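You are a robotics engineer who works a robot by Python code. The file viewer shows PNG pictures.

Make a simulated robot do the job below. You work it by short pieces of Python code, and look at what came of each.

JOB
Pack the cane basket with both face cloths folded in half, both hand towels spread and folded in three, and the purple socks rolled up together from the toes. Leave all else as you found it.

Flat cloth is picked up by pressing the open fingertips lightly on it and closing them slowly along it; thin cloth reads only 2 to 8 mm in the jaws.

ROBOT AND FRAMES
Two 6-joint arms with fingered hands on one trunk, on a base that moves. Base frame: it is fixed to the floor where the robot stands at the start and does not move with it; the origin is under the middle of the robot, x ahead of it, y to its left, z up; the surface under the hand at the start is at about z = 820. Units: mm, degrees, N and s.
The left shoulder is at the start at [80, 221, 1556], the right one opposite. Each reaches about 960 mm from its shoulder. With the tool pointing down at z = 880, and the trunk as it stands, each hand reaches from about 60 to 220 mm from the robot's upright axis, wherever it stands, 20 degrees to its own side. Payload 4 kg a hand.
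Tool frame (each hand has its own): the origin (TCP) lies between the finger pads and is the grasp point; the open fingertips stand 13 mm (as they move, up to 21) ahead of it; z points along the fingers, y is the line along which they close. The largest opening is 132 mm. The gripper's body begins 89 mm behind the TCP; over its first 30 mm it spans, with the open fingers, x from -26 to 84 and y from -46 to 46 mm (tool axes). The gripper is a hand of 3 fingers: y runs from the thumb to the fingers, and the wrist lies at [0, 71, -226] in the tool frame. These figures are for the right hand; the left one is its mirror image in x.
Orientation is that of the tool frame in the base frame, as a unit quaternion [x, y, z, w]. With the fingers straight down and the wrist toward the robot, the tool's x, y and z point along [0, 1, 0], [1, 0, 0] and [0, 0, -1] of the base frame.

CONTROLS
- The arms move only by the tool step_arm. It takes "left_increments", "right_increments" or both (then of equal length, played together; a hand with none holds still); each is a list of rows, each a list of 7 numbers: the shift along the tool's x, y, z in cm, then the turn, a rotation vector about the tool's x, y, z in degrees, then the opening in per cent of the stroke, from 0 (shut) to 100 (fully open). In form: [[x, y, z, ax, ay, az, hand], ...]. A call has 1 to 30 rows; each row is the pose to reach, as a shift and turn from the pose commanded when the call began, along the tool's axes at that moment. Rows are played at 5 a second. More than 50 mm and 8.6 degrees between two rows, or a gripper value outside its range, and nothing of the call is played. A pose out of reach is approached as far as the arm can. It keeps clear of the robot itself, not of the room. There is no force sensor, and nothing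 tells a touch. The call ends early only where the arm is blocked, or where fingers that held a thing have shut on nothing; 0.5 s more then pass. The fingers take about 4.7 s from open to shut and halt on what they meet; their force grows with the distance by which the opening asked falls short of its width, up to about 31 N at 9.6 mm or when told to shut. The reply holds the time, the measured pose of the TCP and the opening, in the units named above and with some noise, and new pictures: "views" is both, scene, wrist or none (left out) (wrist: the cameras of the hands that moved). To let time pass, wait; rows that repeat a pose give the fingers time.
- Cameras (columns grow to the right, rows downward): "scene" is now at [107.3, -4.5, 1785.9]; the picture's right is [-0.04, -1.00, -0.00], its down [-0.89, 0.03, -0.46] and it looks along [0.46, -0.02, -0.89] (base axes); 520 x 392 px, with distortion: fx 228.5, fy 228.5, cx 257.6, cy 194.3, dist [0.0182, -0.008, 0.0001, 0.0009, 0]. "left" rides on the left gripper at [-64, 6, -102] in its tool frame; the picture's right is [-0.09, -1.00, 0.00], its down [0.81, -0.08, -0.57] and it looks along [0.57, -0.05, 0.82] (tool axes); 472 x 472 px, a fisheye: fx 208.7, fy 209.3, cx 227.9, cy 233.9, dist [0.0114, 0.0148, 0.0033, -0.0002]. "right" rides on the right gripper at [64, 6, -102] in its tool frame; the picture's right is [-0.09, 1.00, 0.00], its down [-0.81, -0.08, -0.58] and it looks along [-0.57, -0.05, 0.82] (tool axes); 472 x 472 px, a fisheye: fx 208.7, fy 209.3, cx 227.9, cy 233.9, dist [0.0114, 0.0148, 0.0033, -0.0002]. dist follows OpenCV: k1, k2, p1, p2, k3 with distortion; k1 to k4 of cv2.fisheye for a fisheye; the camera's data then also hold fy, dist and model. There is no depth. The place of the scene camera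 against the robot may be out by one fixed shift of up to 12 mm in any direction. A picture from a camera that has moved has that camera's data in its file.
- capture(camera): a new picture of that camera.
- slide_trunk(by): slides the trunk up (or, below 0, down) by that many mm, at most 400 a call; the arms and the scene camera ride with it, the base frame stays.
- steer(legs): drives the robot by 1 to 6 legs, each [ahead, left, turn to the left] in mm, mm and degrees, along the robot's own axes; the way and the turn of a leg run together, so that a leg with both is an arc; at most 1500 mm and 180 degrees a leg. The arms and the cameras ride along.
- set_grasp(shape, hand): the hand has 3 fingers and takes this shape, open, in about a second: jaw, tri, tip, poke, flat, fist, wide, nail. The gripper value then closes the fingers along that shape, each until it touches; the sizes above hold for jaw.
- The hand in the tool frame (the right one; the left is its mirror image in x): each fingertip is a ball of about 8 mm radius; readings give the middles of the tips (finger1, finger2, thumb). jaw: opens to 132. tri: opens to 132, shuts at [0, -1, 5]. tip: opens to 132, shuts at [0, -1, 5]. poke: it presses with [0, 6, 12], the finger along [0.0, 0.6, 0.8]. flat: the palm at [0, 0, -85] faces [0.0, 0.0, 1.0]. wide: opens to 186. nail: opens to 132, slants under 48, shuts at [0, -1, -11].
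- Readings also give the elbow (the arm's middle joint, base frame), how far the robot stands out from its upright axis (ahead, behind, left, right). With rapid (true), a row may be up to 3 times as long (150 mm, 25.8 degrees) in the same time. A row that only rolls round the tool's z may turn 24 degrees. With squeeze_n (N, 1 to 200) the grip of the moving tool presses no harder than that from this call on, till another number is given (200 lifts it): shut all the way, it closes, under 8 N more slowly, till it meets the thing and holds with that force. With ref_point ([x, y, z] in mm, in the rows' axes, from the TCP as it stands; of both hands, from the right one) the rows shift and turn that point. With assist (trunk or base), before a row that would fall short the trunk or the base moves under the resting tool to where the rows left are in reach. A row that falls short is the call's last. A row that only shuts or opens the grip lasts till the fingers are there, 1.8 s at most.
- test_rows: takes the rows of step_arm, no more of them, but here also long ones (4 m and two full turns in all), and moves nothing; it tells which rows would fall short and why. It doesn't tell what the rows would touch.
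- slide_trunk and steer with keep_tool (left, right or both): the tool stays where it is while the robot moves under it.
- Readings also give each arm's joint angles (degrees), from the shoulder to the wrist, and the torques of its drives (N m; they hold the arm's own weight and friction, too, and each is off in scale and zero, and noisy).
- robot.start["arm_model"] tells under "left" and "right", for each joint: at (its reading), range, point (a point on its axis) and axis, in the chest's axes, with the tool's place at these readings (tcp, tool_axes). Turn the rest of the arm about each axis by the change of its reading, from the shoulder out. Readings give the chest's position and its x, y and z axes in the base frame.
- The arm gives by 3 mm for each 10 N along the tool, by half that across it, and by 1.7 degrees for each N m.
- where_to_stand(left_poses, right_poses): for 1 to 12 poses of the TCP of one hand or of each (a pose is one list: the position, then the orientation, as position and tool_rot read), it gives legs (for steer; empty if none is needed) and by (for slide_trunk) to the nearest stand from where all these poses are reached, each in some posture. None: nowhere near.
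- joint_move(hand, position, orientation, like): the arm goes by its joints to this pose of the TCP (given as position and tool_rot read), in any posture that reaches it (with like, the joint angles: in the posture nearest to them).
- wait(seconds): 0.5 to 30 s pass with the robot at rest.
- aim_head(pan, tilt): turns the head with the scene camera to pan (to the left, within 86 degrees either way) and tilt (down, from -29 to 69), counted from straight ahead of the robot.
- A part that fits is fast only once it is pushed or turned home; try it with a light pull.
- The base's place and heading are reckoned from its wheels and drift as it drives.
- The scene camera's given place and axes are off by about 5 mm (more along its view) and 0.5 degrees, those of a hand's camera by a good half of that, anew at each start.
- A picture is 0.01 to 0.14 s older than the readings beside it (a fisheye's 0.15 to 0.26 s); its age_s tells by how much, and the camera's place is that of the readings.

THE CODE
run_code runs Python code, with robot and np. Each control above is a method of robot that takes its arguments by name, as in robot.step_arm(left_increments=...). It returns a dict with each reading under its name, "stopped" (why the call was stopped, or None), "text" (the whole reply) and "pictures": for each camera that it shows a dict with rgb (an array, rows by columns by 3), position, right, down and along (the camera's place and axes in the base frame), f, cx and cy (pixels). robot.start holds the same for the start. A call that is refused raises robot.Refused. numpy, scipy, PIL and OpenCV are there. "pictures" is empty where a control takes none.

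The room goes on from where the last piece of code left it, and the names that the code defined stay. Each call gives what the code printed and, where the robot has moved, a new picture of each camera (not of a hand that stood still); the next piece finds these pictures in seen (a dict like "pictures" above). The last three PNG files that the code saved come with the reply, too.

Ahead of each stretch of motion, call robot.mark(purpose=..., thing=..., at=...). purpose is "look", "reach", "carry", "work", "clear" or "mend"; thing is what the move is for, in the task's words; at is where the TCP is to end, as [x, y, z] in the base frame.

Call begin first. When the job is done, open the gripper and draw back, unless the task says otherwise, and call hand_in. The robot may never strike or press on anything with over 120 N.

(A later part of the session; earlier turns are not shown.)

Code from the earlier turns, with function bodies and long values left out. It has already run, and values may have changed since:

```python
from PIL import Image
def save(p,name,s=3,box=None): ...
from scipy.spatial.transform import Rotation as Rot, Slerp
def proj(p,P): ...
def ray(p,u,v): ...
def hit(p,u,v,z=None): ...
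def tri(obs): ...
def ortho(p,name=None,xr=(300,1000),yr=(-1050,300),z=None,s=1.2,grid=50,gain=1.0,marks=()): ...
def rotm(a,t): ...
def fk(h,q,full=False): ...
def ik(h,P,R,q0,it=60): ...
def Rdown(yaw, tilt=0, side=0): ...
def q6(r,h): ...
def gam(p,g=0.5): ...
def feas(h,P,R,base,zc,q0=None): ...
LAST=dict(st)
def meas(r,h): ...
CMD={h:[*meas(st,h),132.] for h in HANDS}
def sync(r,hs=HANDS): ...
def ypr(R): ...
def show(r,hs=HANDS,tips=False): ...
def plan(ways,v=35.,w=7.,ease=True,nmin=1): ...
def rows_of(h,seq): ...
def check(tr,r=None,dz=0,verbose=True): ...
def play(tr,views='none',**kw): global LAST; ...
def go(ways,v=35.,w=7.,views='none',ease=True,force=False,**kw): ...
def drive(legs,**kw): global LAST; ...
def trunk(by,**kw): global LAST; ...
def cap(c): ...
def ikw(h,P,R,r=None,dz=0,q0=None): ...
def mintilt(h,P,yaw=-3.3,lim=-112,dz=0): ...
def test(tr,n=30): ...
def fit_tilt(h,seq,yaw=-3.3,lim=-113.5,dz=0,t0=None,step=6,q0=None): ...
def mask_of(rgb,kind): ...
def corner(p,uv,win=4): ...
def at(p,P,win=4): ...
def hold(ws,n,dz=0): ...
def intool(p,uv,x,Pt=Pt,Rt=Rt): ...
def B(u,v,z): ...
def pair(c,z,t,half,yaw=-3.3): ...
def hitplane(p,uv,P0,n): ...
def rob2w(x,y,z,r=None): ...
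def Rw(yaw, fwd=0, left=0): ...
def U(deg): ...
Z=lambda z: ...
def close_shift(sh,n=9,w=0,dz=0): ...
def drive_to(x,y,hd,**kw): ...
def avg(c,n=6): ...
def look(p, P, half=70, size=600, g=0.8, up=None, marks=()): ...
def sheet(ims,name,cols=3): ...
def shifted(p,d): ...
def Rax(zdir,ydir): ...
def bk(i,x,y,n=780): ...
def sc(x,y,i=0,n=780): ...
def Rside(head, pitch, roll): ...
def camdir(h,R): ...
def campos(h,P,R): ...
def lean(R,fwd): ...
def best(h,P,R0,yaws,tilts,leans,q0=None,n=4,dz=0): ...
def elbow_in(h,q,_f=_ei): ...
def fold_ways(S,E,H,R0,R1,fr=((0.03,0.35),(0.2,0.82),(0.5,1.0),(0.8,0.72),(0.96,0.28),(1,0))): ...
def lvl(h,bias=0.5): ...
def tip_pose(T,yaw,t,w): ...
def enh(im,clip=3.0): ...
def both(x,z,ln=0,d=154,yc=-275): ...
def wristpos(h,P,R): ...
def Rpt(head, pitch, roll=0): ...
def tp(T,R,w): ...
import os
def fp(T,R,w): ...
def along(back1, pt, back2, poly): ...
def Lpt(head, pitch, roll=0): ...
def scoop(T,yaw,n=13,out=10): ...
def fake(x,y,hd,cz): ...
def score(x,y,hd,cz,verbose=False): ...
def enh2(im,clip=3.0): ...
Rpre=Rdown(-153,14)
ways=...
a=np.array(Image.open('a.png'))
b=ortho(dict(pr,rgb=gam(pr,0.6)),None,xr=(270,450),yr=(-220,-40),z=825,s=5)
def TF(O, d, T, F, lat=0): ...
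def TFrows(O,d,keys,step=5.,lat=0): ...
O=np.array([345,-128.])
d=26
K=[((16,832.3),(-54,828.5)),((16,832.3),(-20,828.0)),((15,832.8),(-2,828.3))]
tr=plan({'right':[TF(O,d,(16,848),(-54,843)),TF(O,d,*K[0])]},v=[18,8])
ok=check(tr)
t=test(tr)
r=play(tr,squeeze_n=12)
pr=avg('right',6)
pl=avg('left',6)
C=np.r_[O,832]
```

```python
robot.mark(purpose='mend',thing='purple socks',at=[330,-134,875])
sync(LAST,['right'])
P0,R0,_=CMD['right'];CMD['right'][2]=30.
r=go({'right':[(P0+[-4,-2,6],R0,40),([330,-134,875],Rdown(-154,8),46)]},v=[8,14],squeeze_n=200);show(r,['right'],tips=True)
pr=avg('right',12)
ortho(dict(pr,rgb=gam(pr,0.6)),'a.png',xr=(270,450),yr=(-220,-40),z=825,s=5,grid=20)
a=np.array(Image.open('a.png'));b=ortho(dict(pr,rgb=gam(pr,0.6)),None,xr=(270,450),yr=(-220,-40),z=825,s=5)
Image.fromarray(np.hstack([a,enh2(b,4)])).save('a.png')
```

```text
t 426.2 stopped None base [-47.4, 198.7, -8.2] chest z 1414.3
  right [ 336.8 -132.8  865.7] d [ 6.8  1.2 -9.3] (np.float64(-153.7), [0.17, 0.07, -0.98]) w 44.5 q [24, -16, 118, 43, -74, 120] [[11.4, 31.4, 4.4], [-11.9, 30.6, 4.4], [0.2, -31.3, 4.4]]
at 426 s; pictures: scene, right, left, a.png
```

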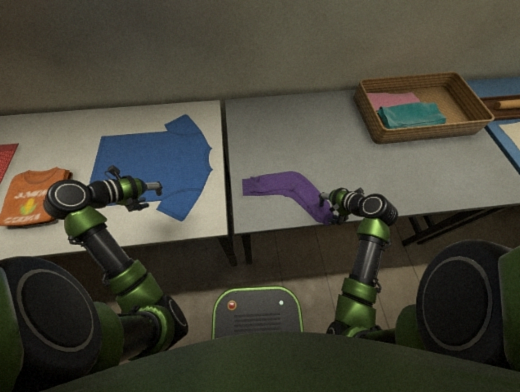

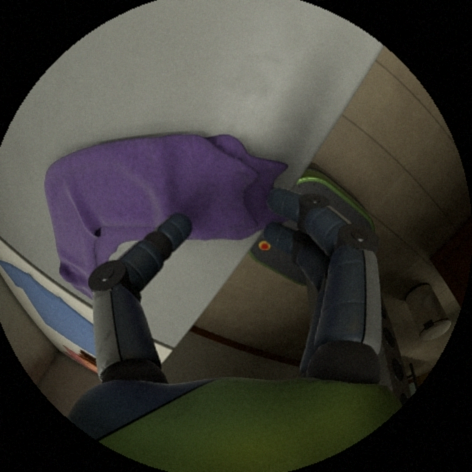

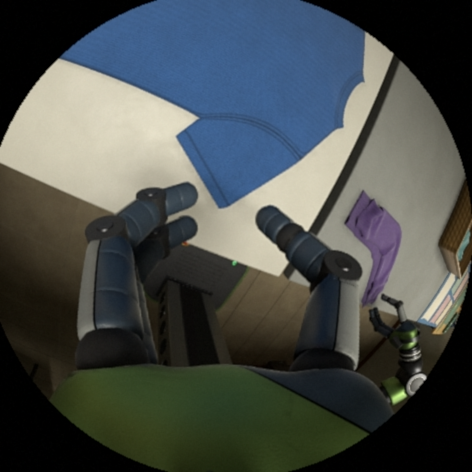

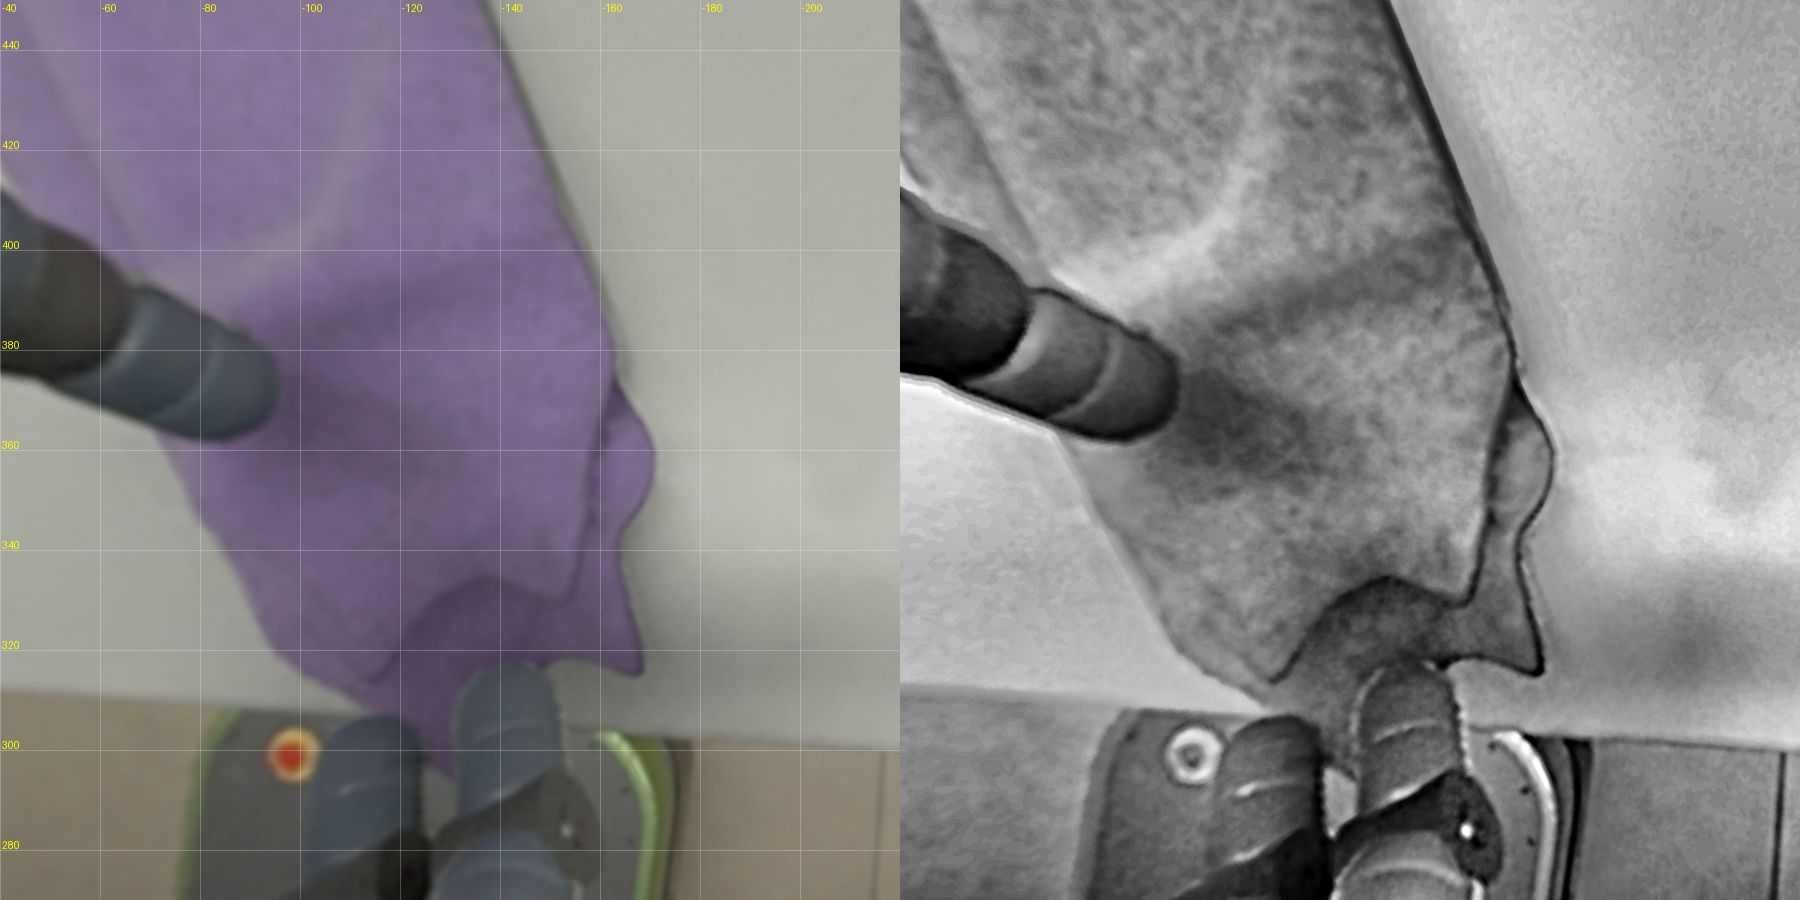

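```python
sync(LAST,['right'])
O=np.array([358,-109.]);d=20
K=[((0,832.3),(-77,806)),((-30,832.3),(-77,806)),((-30,832.3),(-76,831.5)),((-30,833),(-47.5,831))]
robot.mark(purpose='reach',thing='purple socks',at=np.round(TF(O,d,*K[-1])[0]).tolist())
tr=plan({'right':[TF(O,d,(-2,858),(-82,838)),TF(O,d,(0,842),(-80,815)),TF(O,d,*K[0])]},v=[16,12,8])
tr['right']+=TFrows(O,d,K[:2],step=4.5)
ok=check(tr);t=test(tr);print(t[:200]);assert ok and 'every row' in t
r=play(tr);show(r,['right'],tips=True)
pr=avg('right',6);pl=avg('left',6)
C=np.array([305,-130,822.])
sheet([look(pr,C,half=70,g=0.55,size=800)[0],look(pl,C,half=90,g=0.55,size=800)[0]],'a.png',2)
```

```text
right rows 15 maxerr 0 at 3 qmin [24, -25, 109, 43, -73, 92] qmax [39, -17, 119, 70, -61, 120] maxdq 5.0
right hand would fall short: row 12, 13, 14, 15 (row 12: the arm would meet the robot's body; short by 5.0 mm and 3.0 degrees; the last pose is in reach with the trunk moved by 50.0 mm; with assist th
Traceback (most recent call last):
  File "code159", line 7, in <module>
    ok=check(tr);t=test(tr);print(t[:200]);assert ok and 'every row' in t
                                                  ^^^^^^^^^^^^^^^^^^^^^^^
AssertionError
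at 426 s; pictures: scene
```

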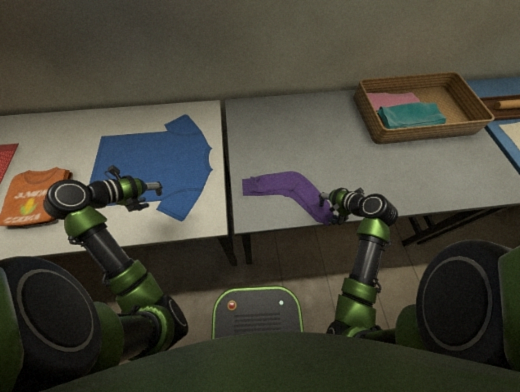

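```python
O=np.array([359,-106.]);d=27
K=[((0,832.3),(-84,808)),((-30,832.3),(-84,808)),((-30,832.3),(-82,831.5)),((-30,833),(-47.5,831))]
tr=plan({'right':[TF(O,d,(-2,858),(-88,838)),TF(O,d,(0,842),(-86,817)),TF(O,d,*K[0])]},v=[16,12,8])
tr['right']+=TFrows(O,d,K[:2],step=4.5)
ok=check(tr);t=test(tr);print(t[:200]);assert ok and 'every row' in t
r=play(tr);show(r,['right'],tips=True)
pr=avg('right',6);pl=avg('left',6)
C=np.array([305,-130,822.])
sheet([look(pr,C,half=70,g=0.55,size=800)[0],look(pl,C,half=90,g=0.55,size=800)[0]],'a.png',2)
```

```text
right rows 16 maxerr 0 at 5 qmin [24, -21, 109, 43, -74, 96] qmax [38, -16, 118, 64, -70, 119] maxdq 4.0
every row is in reach
right fingertips at the last pose, as now bent (base frame): [[289.0, -155.0, 807.0], [279.0, -134.0, 807.0], [335.0, -119.0, 834.0]]
t 430.8 stopped None base [-47.5, 198.7, -8.2] chest z 1414.3
  right [ 307.5 -132.9  824.3] d [ 0.9 -0.2  0. ] (np.float64(-153.0), [0.36, 0.19, -0.91]) w 42.8 q [38, -22, 110, 64, -74, 96] [[12.3, 29.0, 4.8], [-11.4, 28.9, 5.5], [0.3, -31.2, 4.0]]
at 431 s; pictures: scene, right, a.png
```

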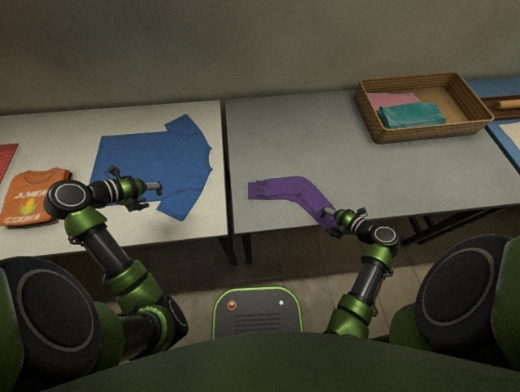

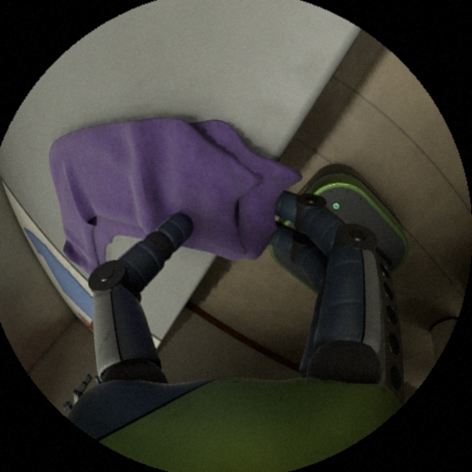

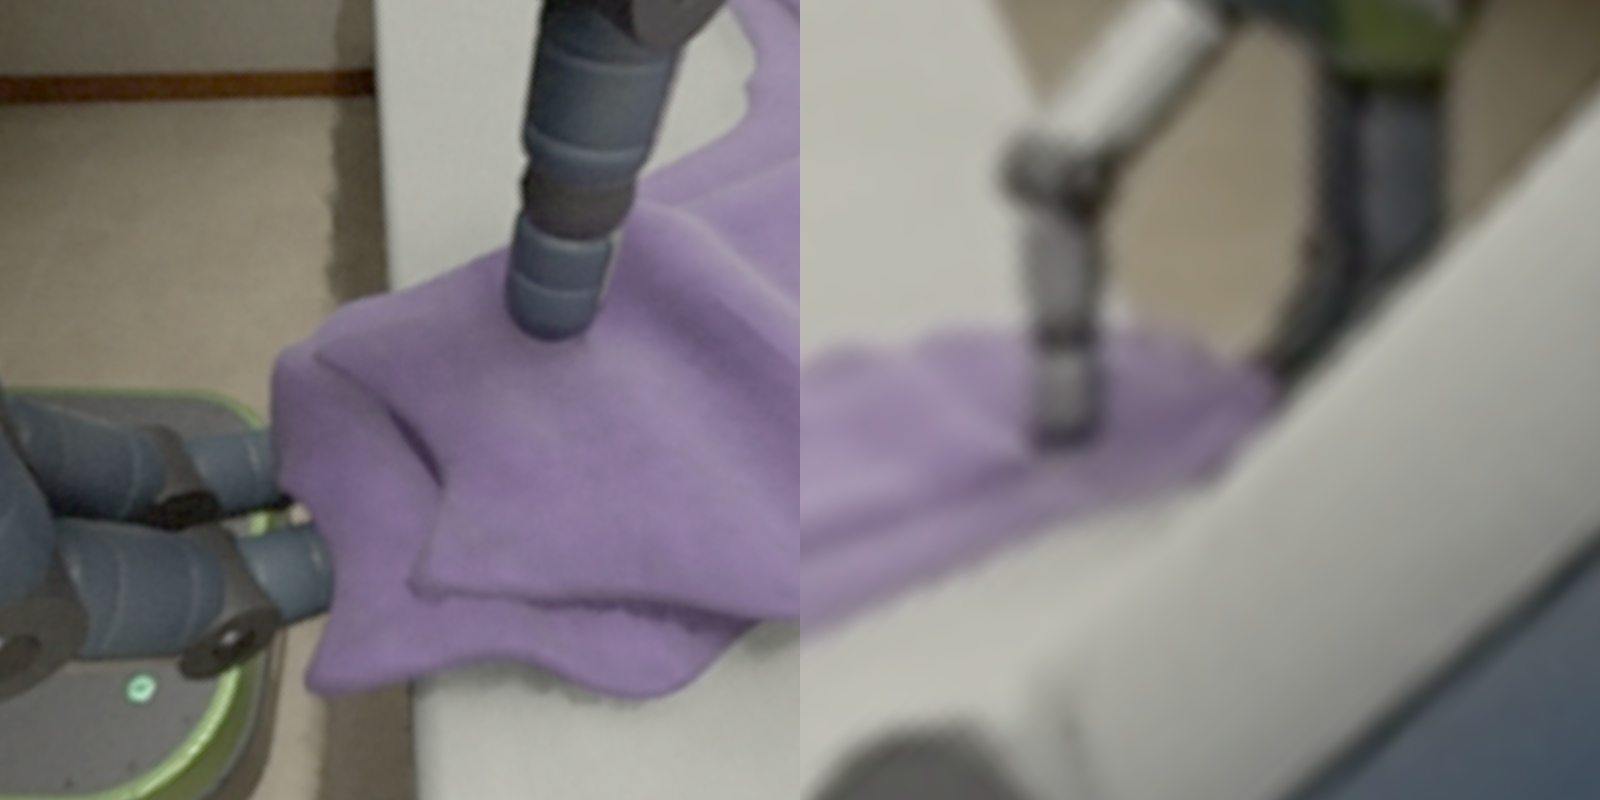

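```python
K=[((-30,832.3),(-84,808)),((-30,832.3),(-80,818)),((-30,832.3),(-77,832)),((-30,833),(-47.5,831.5))]
tr={'right':TFrows(O,d,K,step=4.5)}
assert check(tr)
r=play(tr,squeeze_n=15);show(r,['right'],tips=True)
pr=avg('right',6);pl=avg('left',6)
C=CMD['right'][0]
sheet([look(pr,C,half=70,g=0.55,size=800)[0],look(pl,C,half=90,g=0.55,size=800)[0]],'a.png',2)
```

```text
right rows 14 maxerr 0 at 13 qmin [19, -21, 110, 33, -76, 99] qmax [36, -15, 115, 60, -72, 124] maxdq 5.0
t 434.8 stopped None base [-47.5, 198.7, -8.2] chest z 1414.3
  right [ 325.  -124.3  838.1] d [ 0.9 -0.5  1.4] (np.float64(-153.0), [0.07, 0.04, -1.0]) w 0.0 q [20, -16, 115, 37, -73, 122] [[12.3, 8.0, 6.5], [-11.3, 7.7, 7.2], [-0.1, -9.0, 5.1]]
at 435 s; pictures: scene, right, a.png
```

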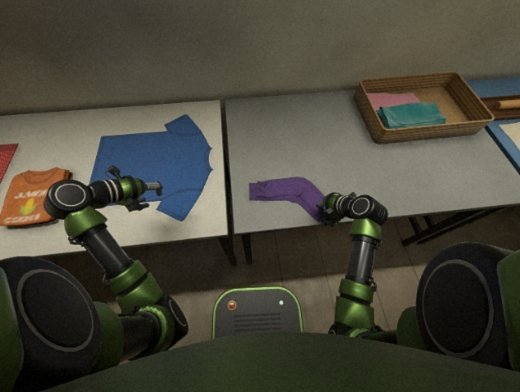

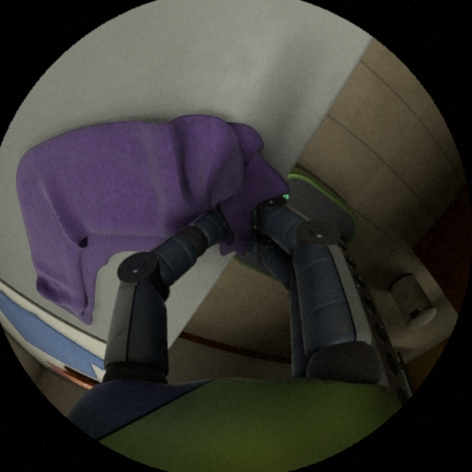

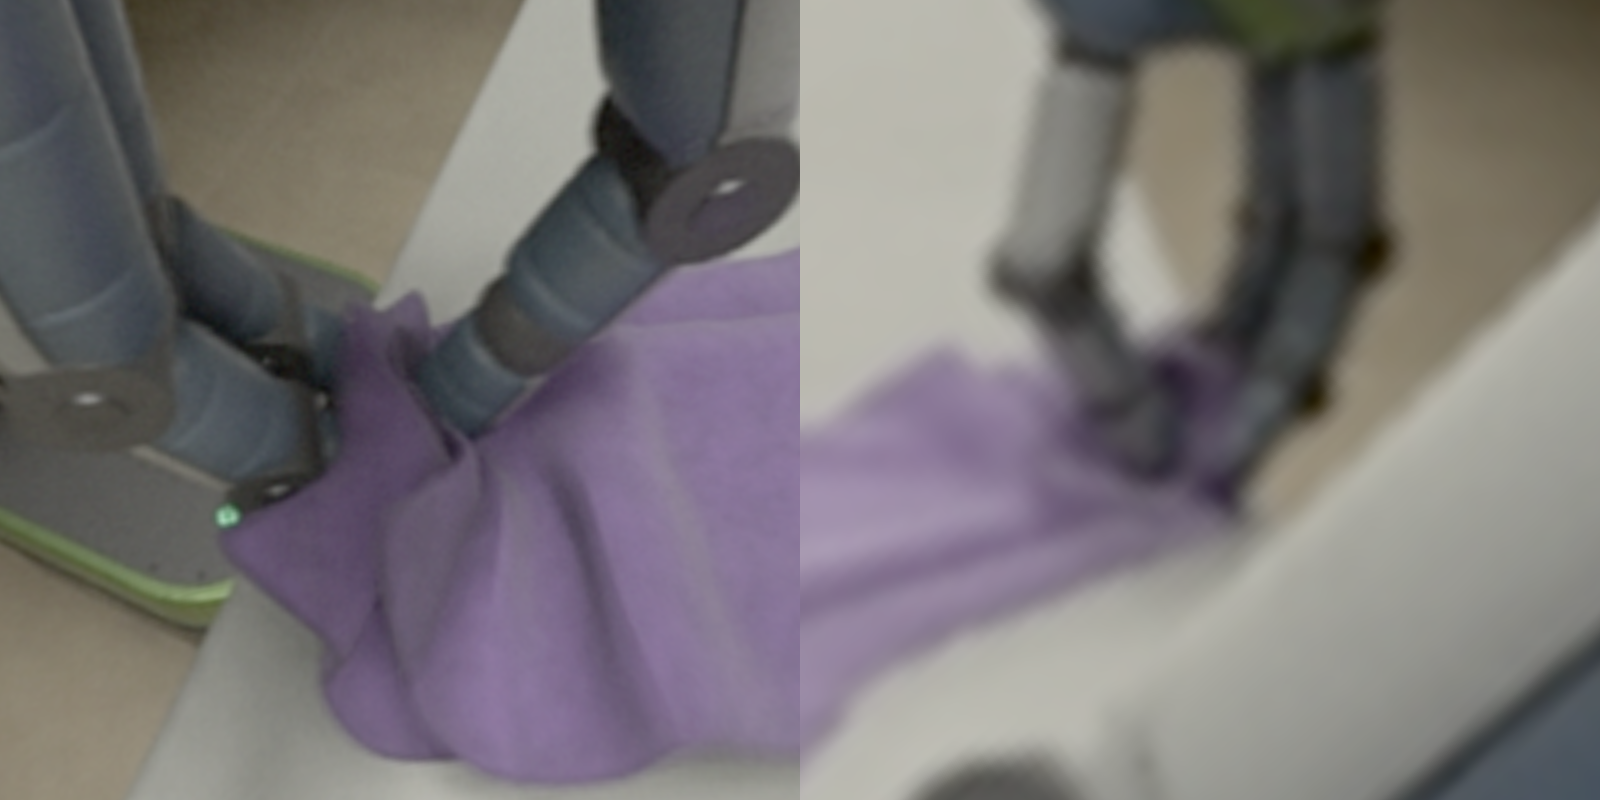

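```python
robot.mark(purpose='work',thing='purple socks',at=[385,-93,852])
P0,R0,_=CMD['right']
tr={'right':[(P0,R0,0.),(P0,R0,0.)]}
tr['right']+=plan({'right':[(P0+U(27)*6+Z(24),Rdown(-153,-8),0)]},v=8)['right']
r=play(tr,squeeze_n=200);show(r,['right'],tips=True)
pr=avg('right',6);pl=avg('left',6)
C=CMD['right'][0]
sheet([look(pr,C,half=70,g=0.55,size=800)[0],look(pl,C,half=90,g=0.55,size=800)[0]],'a.png',2)
```

```text
t 437.2 stopped None base [-47.5, 198.7, -8.2] chest z 1414.3
  right [ 329.9 -121.2  859.9] d [ 0.4 -0.2 -0.8] (np.float64(-153.0), [-0.13, -0.06, -0.99]) w 0.0 q [12, -10, 116, 23, -83, 135] [[12.2, 6.9, 5.5], [-12.0, 5.2, 4.7], [0.1, -6.9, 4.2]]
at 437 s; pictures: scene, right, a.png
```

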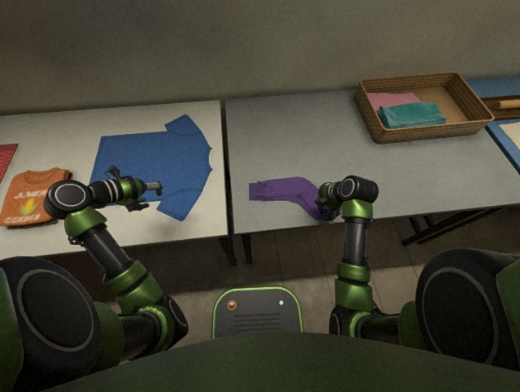

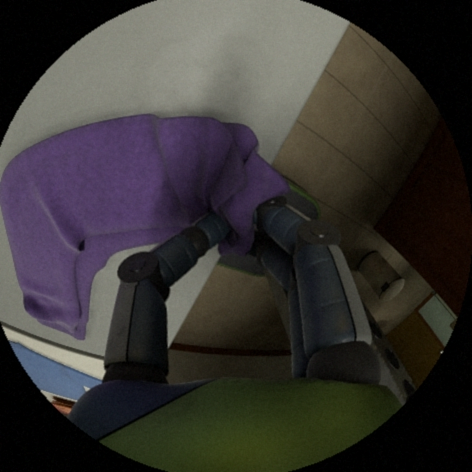

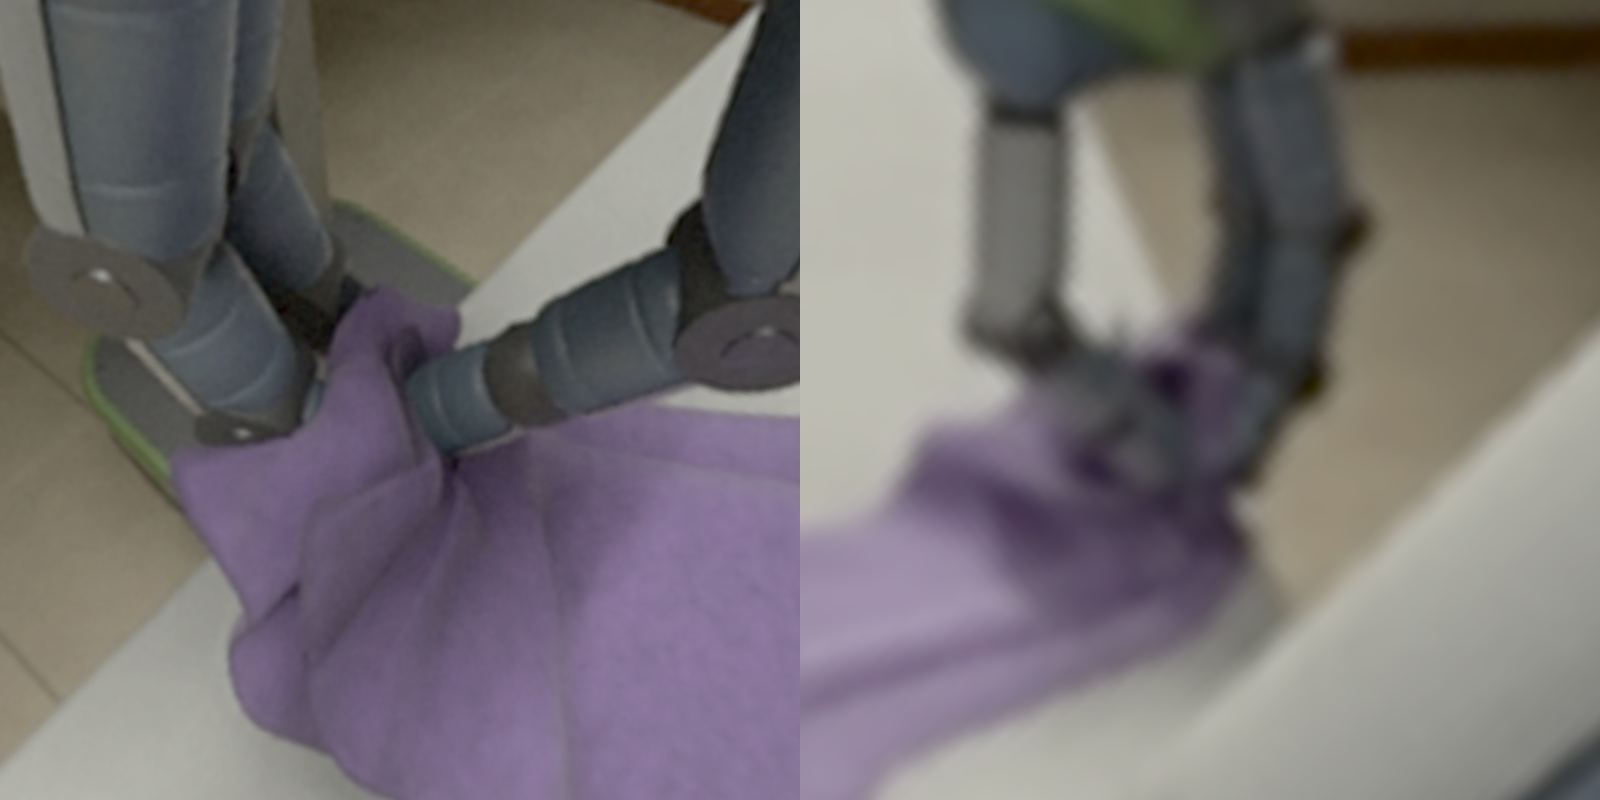

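```python
def SP(O,d,s,z,t,w=0,lat=0): return (np.r_[np.array(O[:2],float)+U(d)[:2]*s+U(d+90)[:2]*lat,z],Rdown(d-180,t),w)
tr=plan({'right':[SP(O,d,-12,866,-24,0,-3),SP(O,d,8,858,-40,0,-6),SP(O,d,17,848,-46,0,-7)]},v=12,w=7)
print(tr['right'][-1][0],TF(O,d,(20,838.5),(8,851),-7))
assert check(tr)
r=play(tr);show(r,['right'],tips=True)
pr=avg('right',6);pl=avg('left',6)
C=CMD['right'][0]-Z(12)
sheet([look(pr,C,half=70,g=0.55,size=800)[0],look(pl,C,half=90,g=0.55,size=800)[0]],'a.png',2)
```

```text
[ 377.32504441 -104.51920717  848.        ] (array([ 377.54444848, -104.40741522,  847.86639323]), array([[ 0.4539905 , -0.61705038, -0.64276081],
       [-0.89100652, -0.31440287, -0.32750299],
       [ 0.        ,  0.72138732, -0.69253183]]), 0.0)
right rows 8 maxerr 0 at 2 qmin [-6, -8, 80, -3, -100, 137] qmax [10, 15, 114, 20, -85, 150] maxdq 7.0
t 439.5 stopped None base [-47.5, 198.7, -8.2] chest z 1414.3
  right [ 377.9 -104.4  848.2] d [0.6 0.1 0.2] (np.float64(-153.2), [-0.64, -0.33, -0.69]) w 0.0 q [-6, 14, 81, -3, -101, 150] [[12.2, 6.9, 5.5], [-12.0, 5.2, 4.7], [0.1, -6.9, 4.2]]
at 440 s; pictures: scene, right, a.png
```

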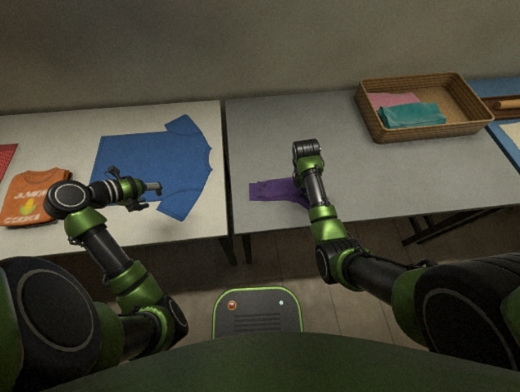

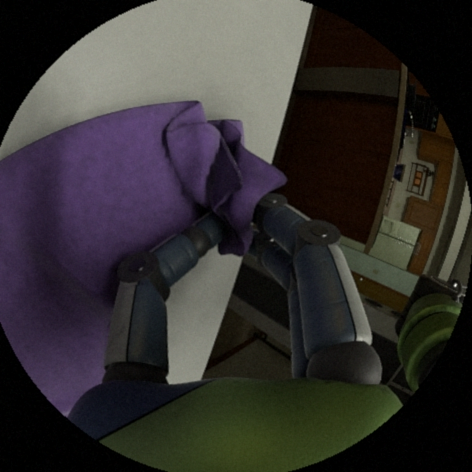

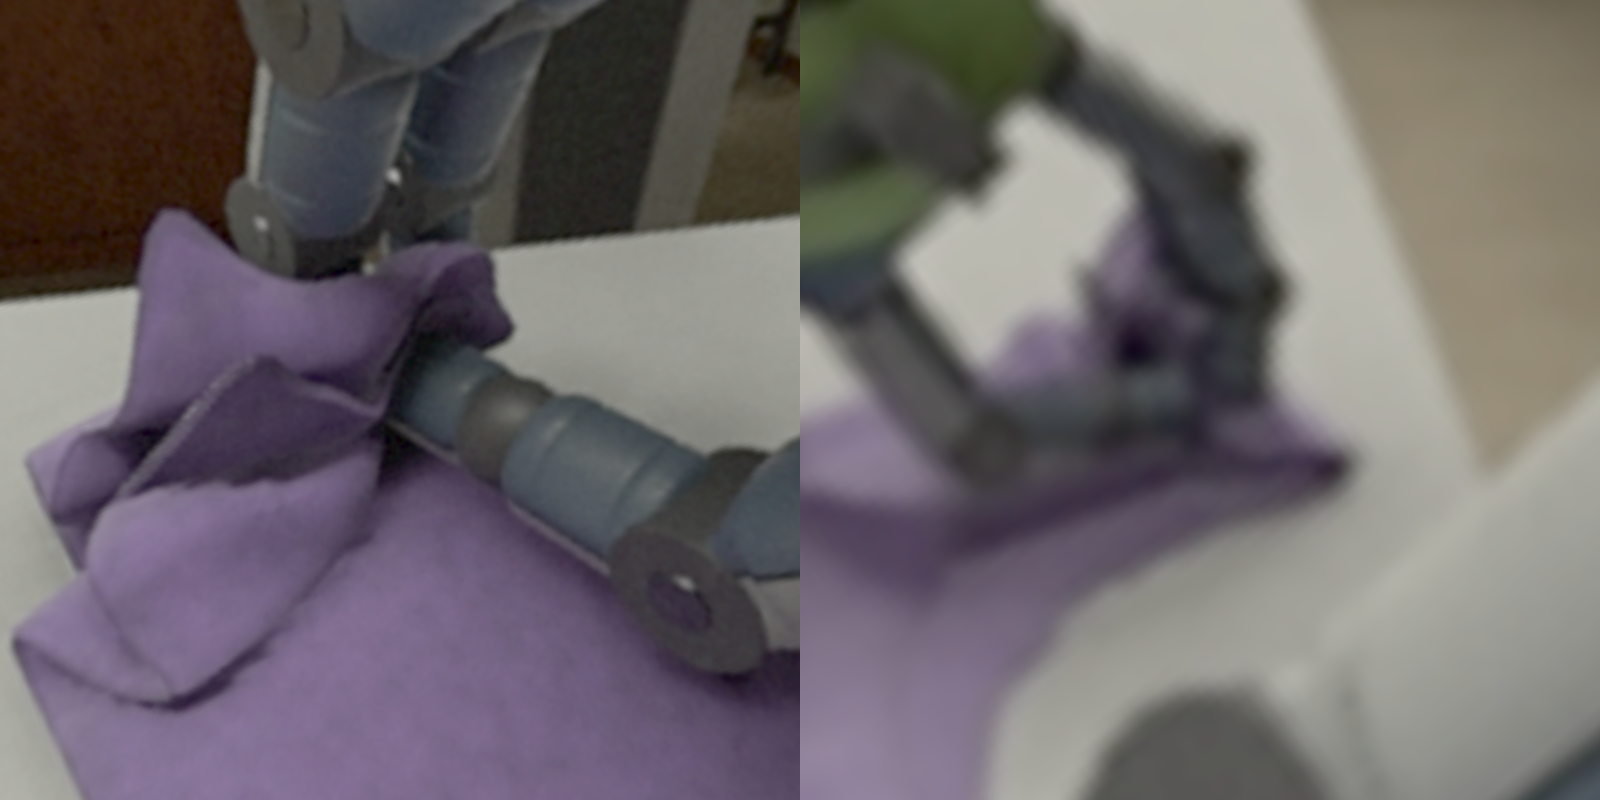

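```python
K=[((20,838.5),(8,851)),((42,839),(11,850)),((68,840),(24,846)),((76,843),(30,843))]
tr={'right':TFrows(O,d,K,step=5.5,lat=-7)}
c0=list(CMD['right']);CMD['right']=list(tr['right'][-1])
tr['right']+=plan({'right':[TF(O,d,(70,868),(20,862),-7),TF(O,d,(45,885),(-15,868),-7)]},v=14,w=7)['right'];CMD['right']=c0
assert check(tr)
r=play(tr);show(r,['right'],tips=True)
def view(C,half=75):
    pr=avg('right',8);pl=avg('left',8);ps=avg('scene',8)
    a,br=look(pr,C,half=half,g=0.55,size=800);b,bl=look(pl,C,half=half+10,g=0.55,size=800)
    sheet([a,b],'a.png',2)
    xr=(int(C[0]-90),int(C[0]+110));yr=(int(C[1]-90),int(C[1]+110))
    ortho(dict(pr,rgb=gam(pr,0.55)),'b.png',xr=xr,yr=yr,z=C[2],s=4,grid=20);a=np.array(Image.open('b.png'))
    ortho(shifted(dict(ps,rgb=gam(ps,0.6)),[-7,-5,0]),'b.png',xr=xr,yr=yr,z=C[2],s=4,grid=20);b=np.array(Image.open('b.png'))
    Image.fromarray(np.hstack([a,b])).save('b.png');return pr,pl,ps,br,bl
pr,pl,ps,br,bl=view(np.array([378,-104,832.]))
```

```text
right rows 19 maxerr 0 at 5 qmin [-4, -14, 87, 1, -98, 122] qmax [19, 12, 116, 46, -69, 149] maxdq 6.0
t 444.1 stopped None base [-47.5, 198.7, -8.2] chest z 1414.3
  right [ 375.6 -106.   880.9] d [ 1.1 -0.   0.1] (np.float64(-152.9), [0.24, 0.12, -0.96]) w 43.7 q [19, -14, 117, 46, -69, 122] [[11.5, 30.0, 5.5], [-12.1, 30.2, 6.3], [0.3, -30.9, 4.2]]
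at 444 s; pictures: scene, right, a.png, b.png
```

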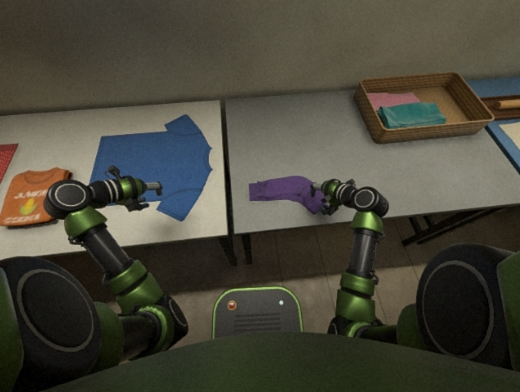

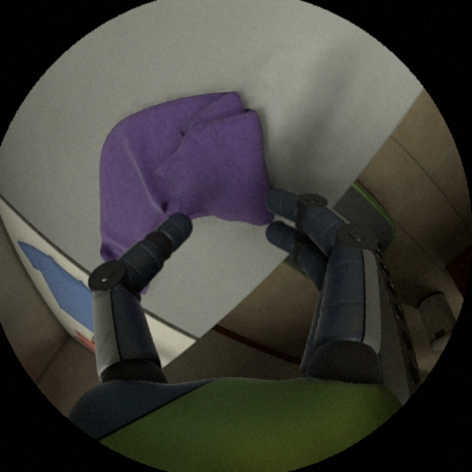

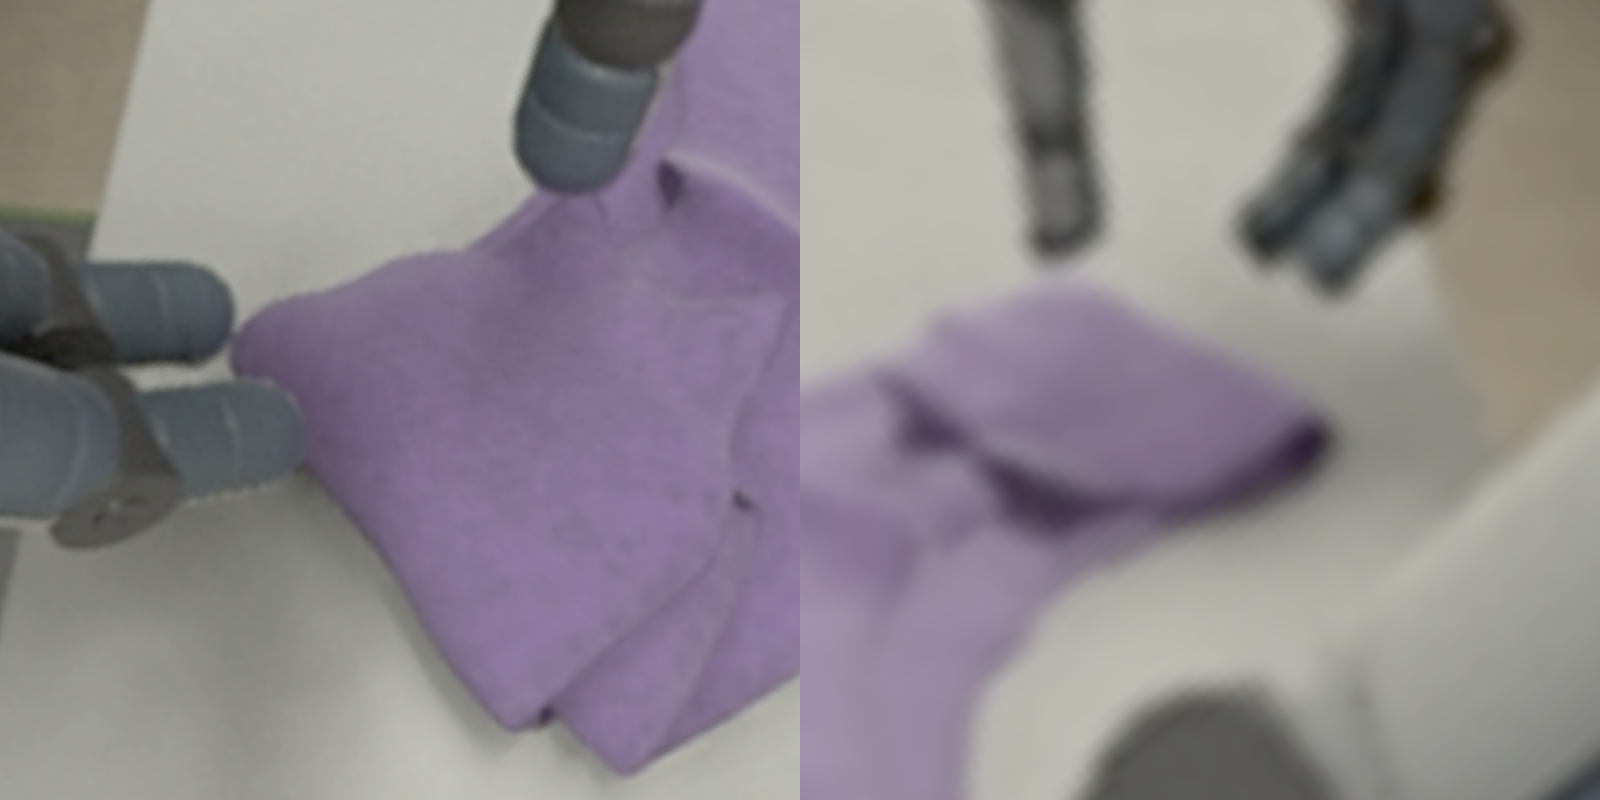

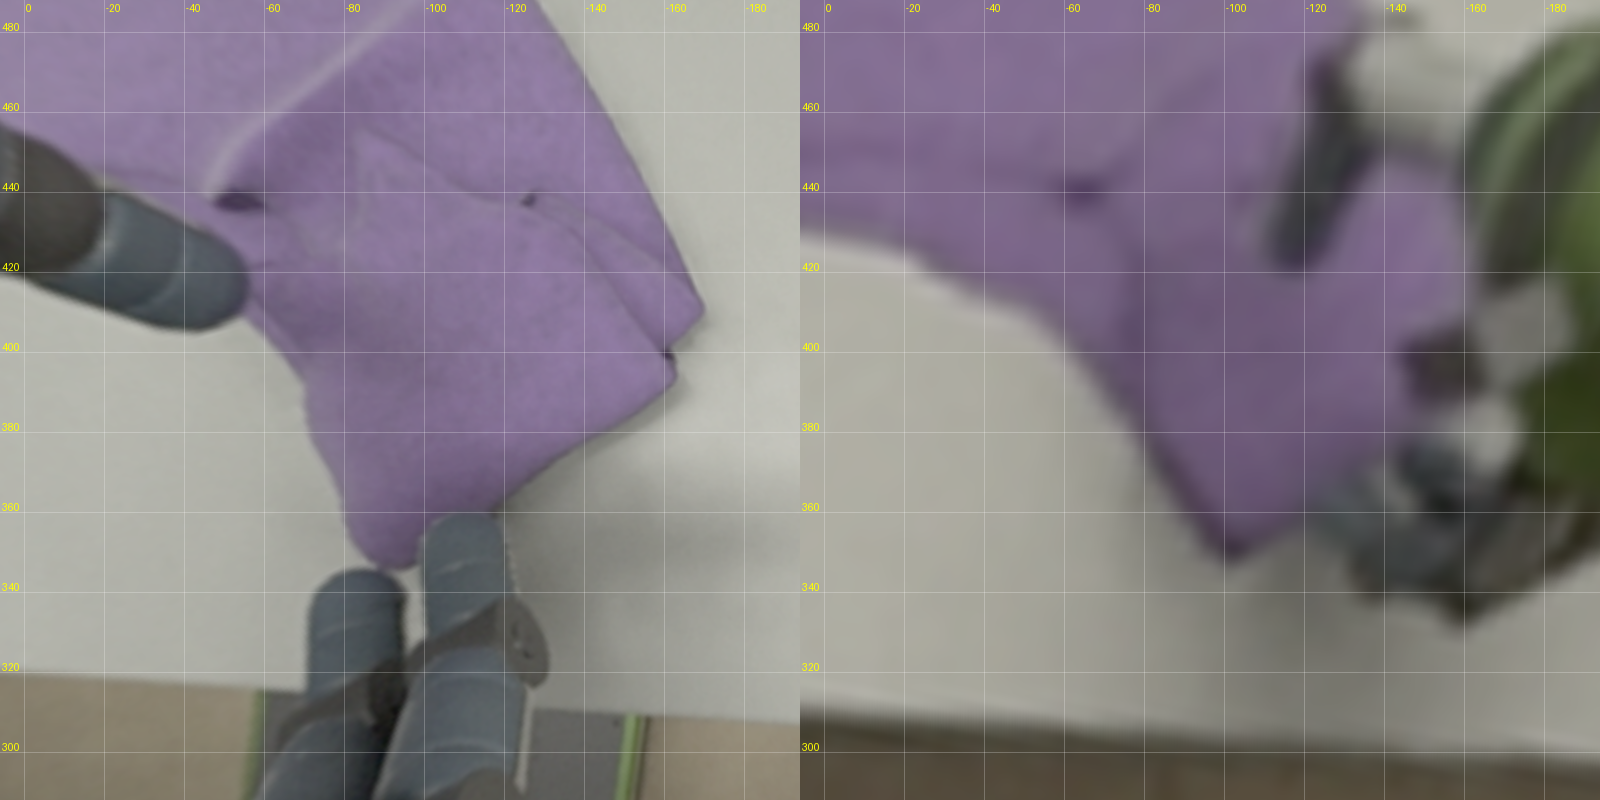

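```python
O=np.array([369,-128.]);d=36
T=(42,837.3)
K=[(T,(-14,829.8)),(T,(-3,829.8)),(T,(0,838)),(T,(6,848))]
robot.mark(purpose='work',thing='purple socks',at=np.round(TF(O,d,T,(28,852))[0]).tolist())
tr=plan({'right':[TF(O,d,(41,852),(-17,843)),TF(O,d,*K[0])]},v=[14,8])
tr['right']+=TFrows(O,d,K,step=4)
ok=check(tr);t=test(tr);assert ok and 'every row' in t,t
r=play(tr);show(r,['right'],tips=True)
pr,pl,ps,br,bl=view(np.array([385,-112,835.]),60);os.remove('b.png')
```

```text
right rows 15 maxerr 0 at 0 qmin [4, -13, 101, 17, -87, 115] qmax [20, 2, 115, 46, -71, 134] maxdq 5.0
t 447.7 stopped None base [-47.5, 198.7, -8.2] chest z 1414.3
  right [ 390.1 -113.5  847.6] d [ 0.6 -0.4  0.6] (np.float64(-144.1), [-0.23, -0.17, -0.96]) w 21.2 q [4, 2, 102, 17, -88, 134] [[12.2, 17.7, 5.6], [-12.3, 18.1, 4.8], [-1.0, -20.0, 4.3]]
at 448 s; pictures: scene, right, a.png
```

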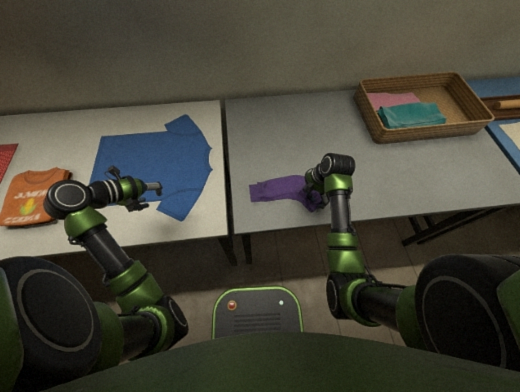

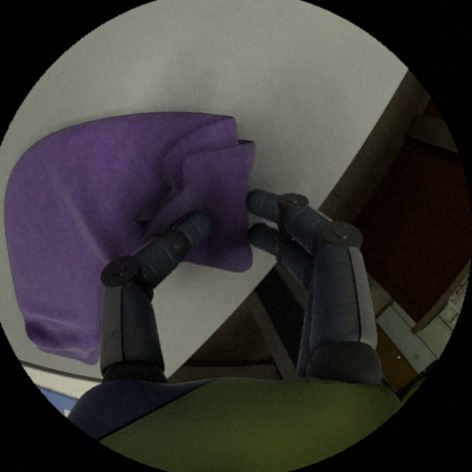

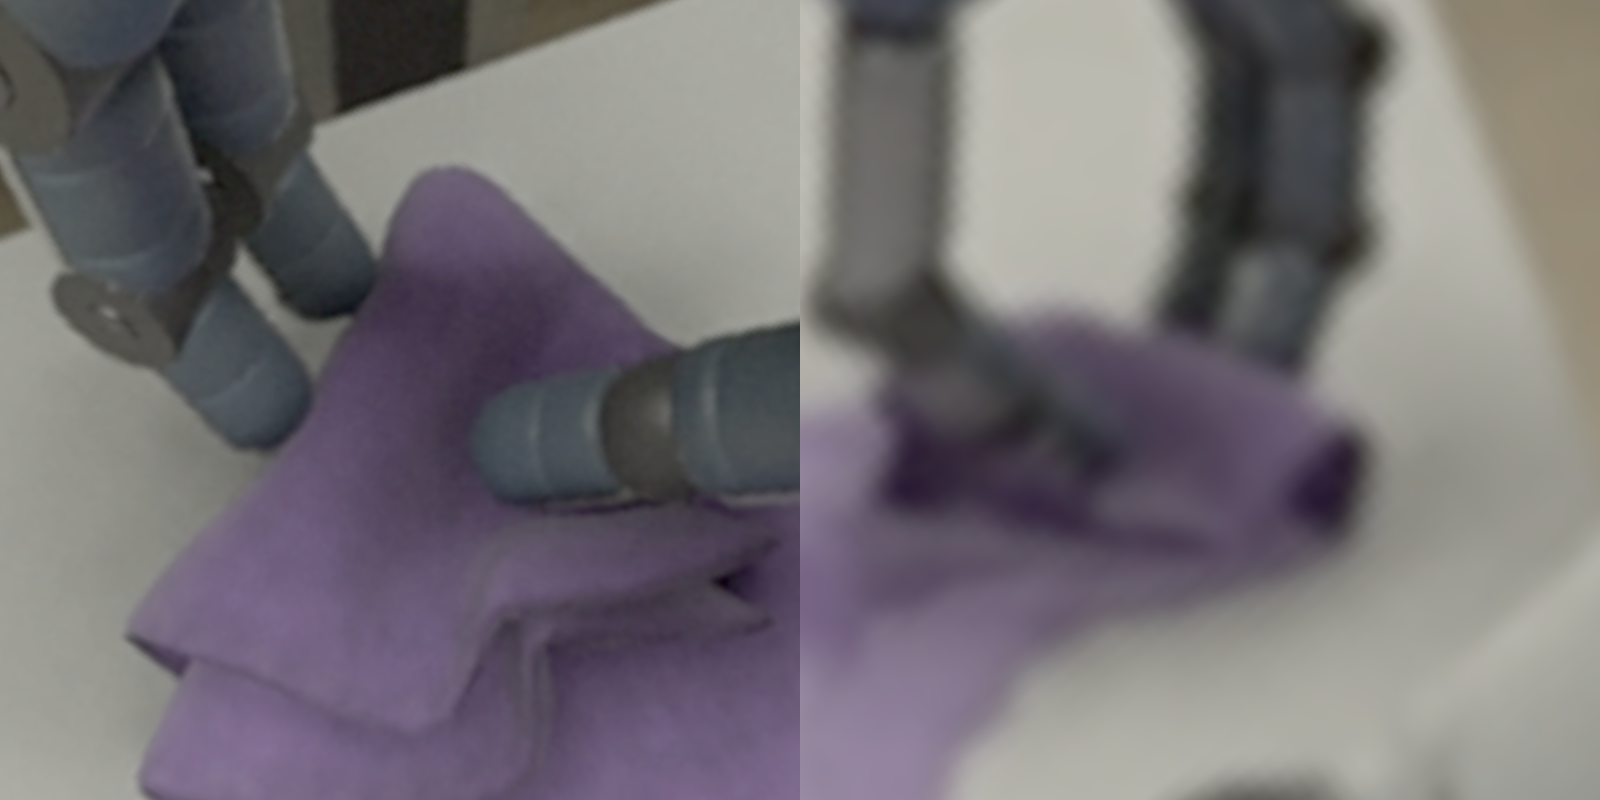

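```python
K=[(T,(6,848)),(T,(15,852)),((42,838),(25,853)),((50,841.5),(36,857)),((72,842),(44,857)),((98,843),(55,854)),((104,850),(60,853))]
tr={'right':TFrows(O,d,K,step=4.5)}
c0=list(CMD['right']);CMD['right']=list(tr['right'][-1])
tr['right']+=plan({'right':[TF(O,d,(100,876),(52,868)),TF(O,d,(78,892),(18,874))]},v=14,w=7)['right'];CMD['right']=c0
ok=check(tr);t=test(tr);assert ok and 'every row' in t,t
r=play(tr);show(r,['right'],tips=True)
pr,pl,ps,br,bl=view(np.array([412,-97,838.]),70)
```

```text
right rows 29 maxerr 0 at 6 qmin [-8, -7, 74, -5, -100, 118] qmax [18, 19, 111, 50, -75, 144] maxdq 6.0
t 454.0 stopped None base [-47.5, 198.7, -8.2] chest z 1414.3
  right [ 408.  -101.2  887.2] d [ 1.2 -0.7 -0.1] (np.float64(-144.0), [0.23, 0.17, -0.96]) w 43.7 q [18, -7, 111, 50, -76, 118] [[12.2, 30.2, 5.7], [-11.8, 30.4, 4.6], [-0.4, -31.5, 3.4]]
at 454 s; pictures: scene, right, a.png, b.png
```

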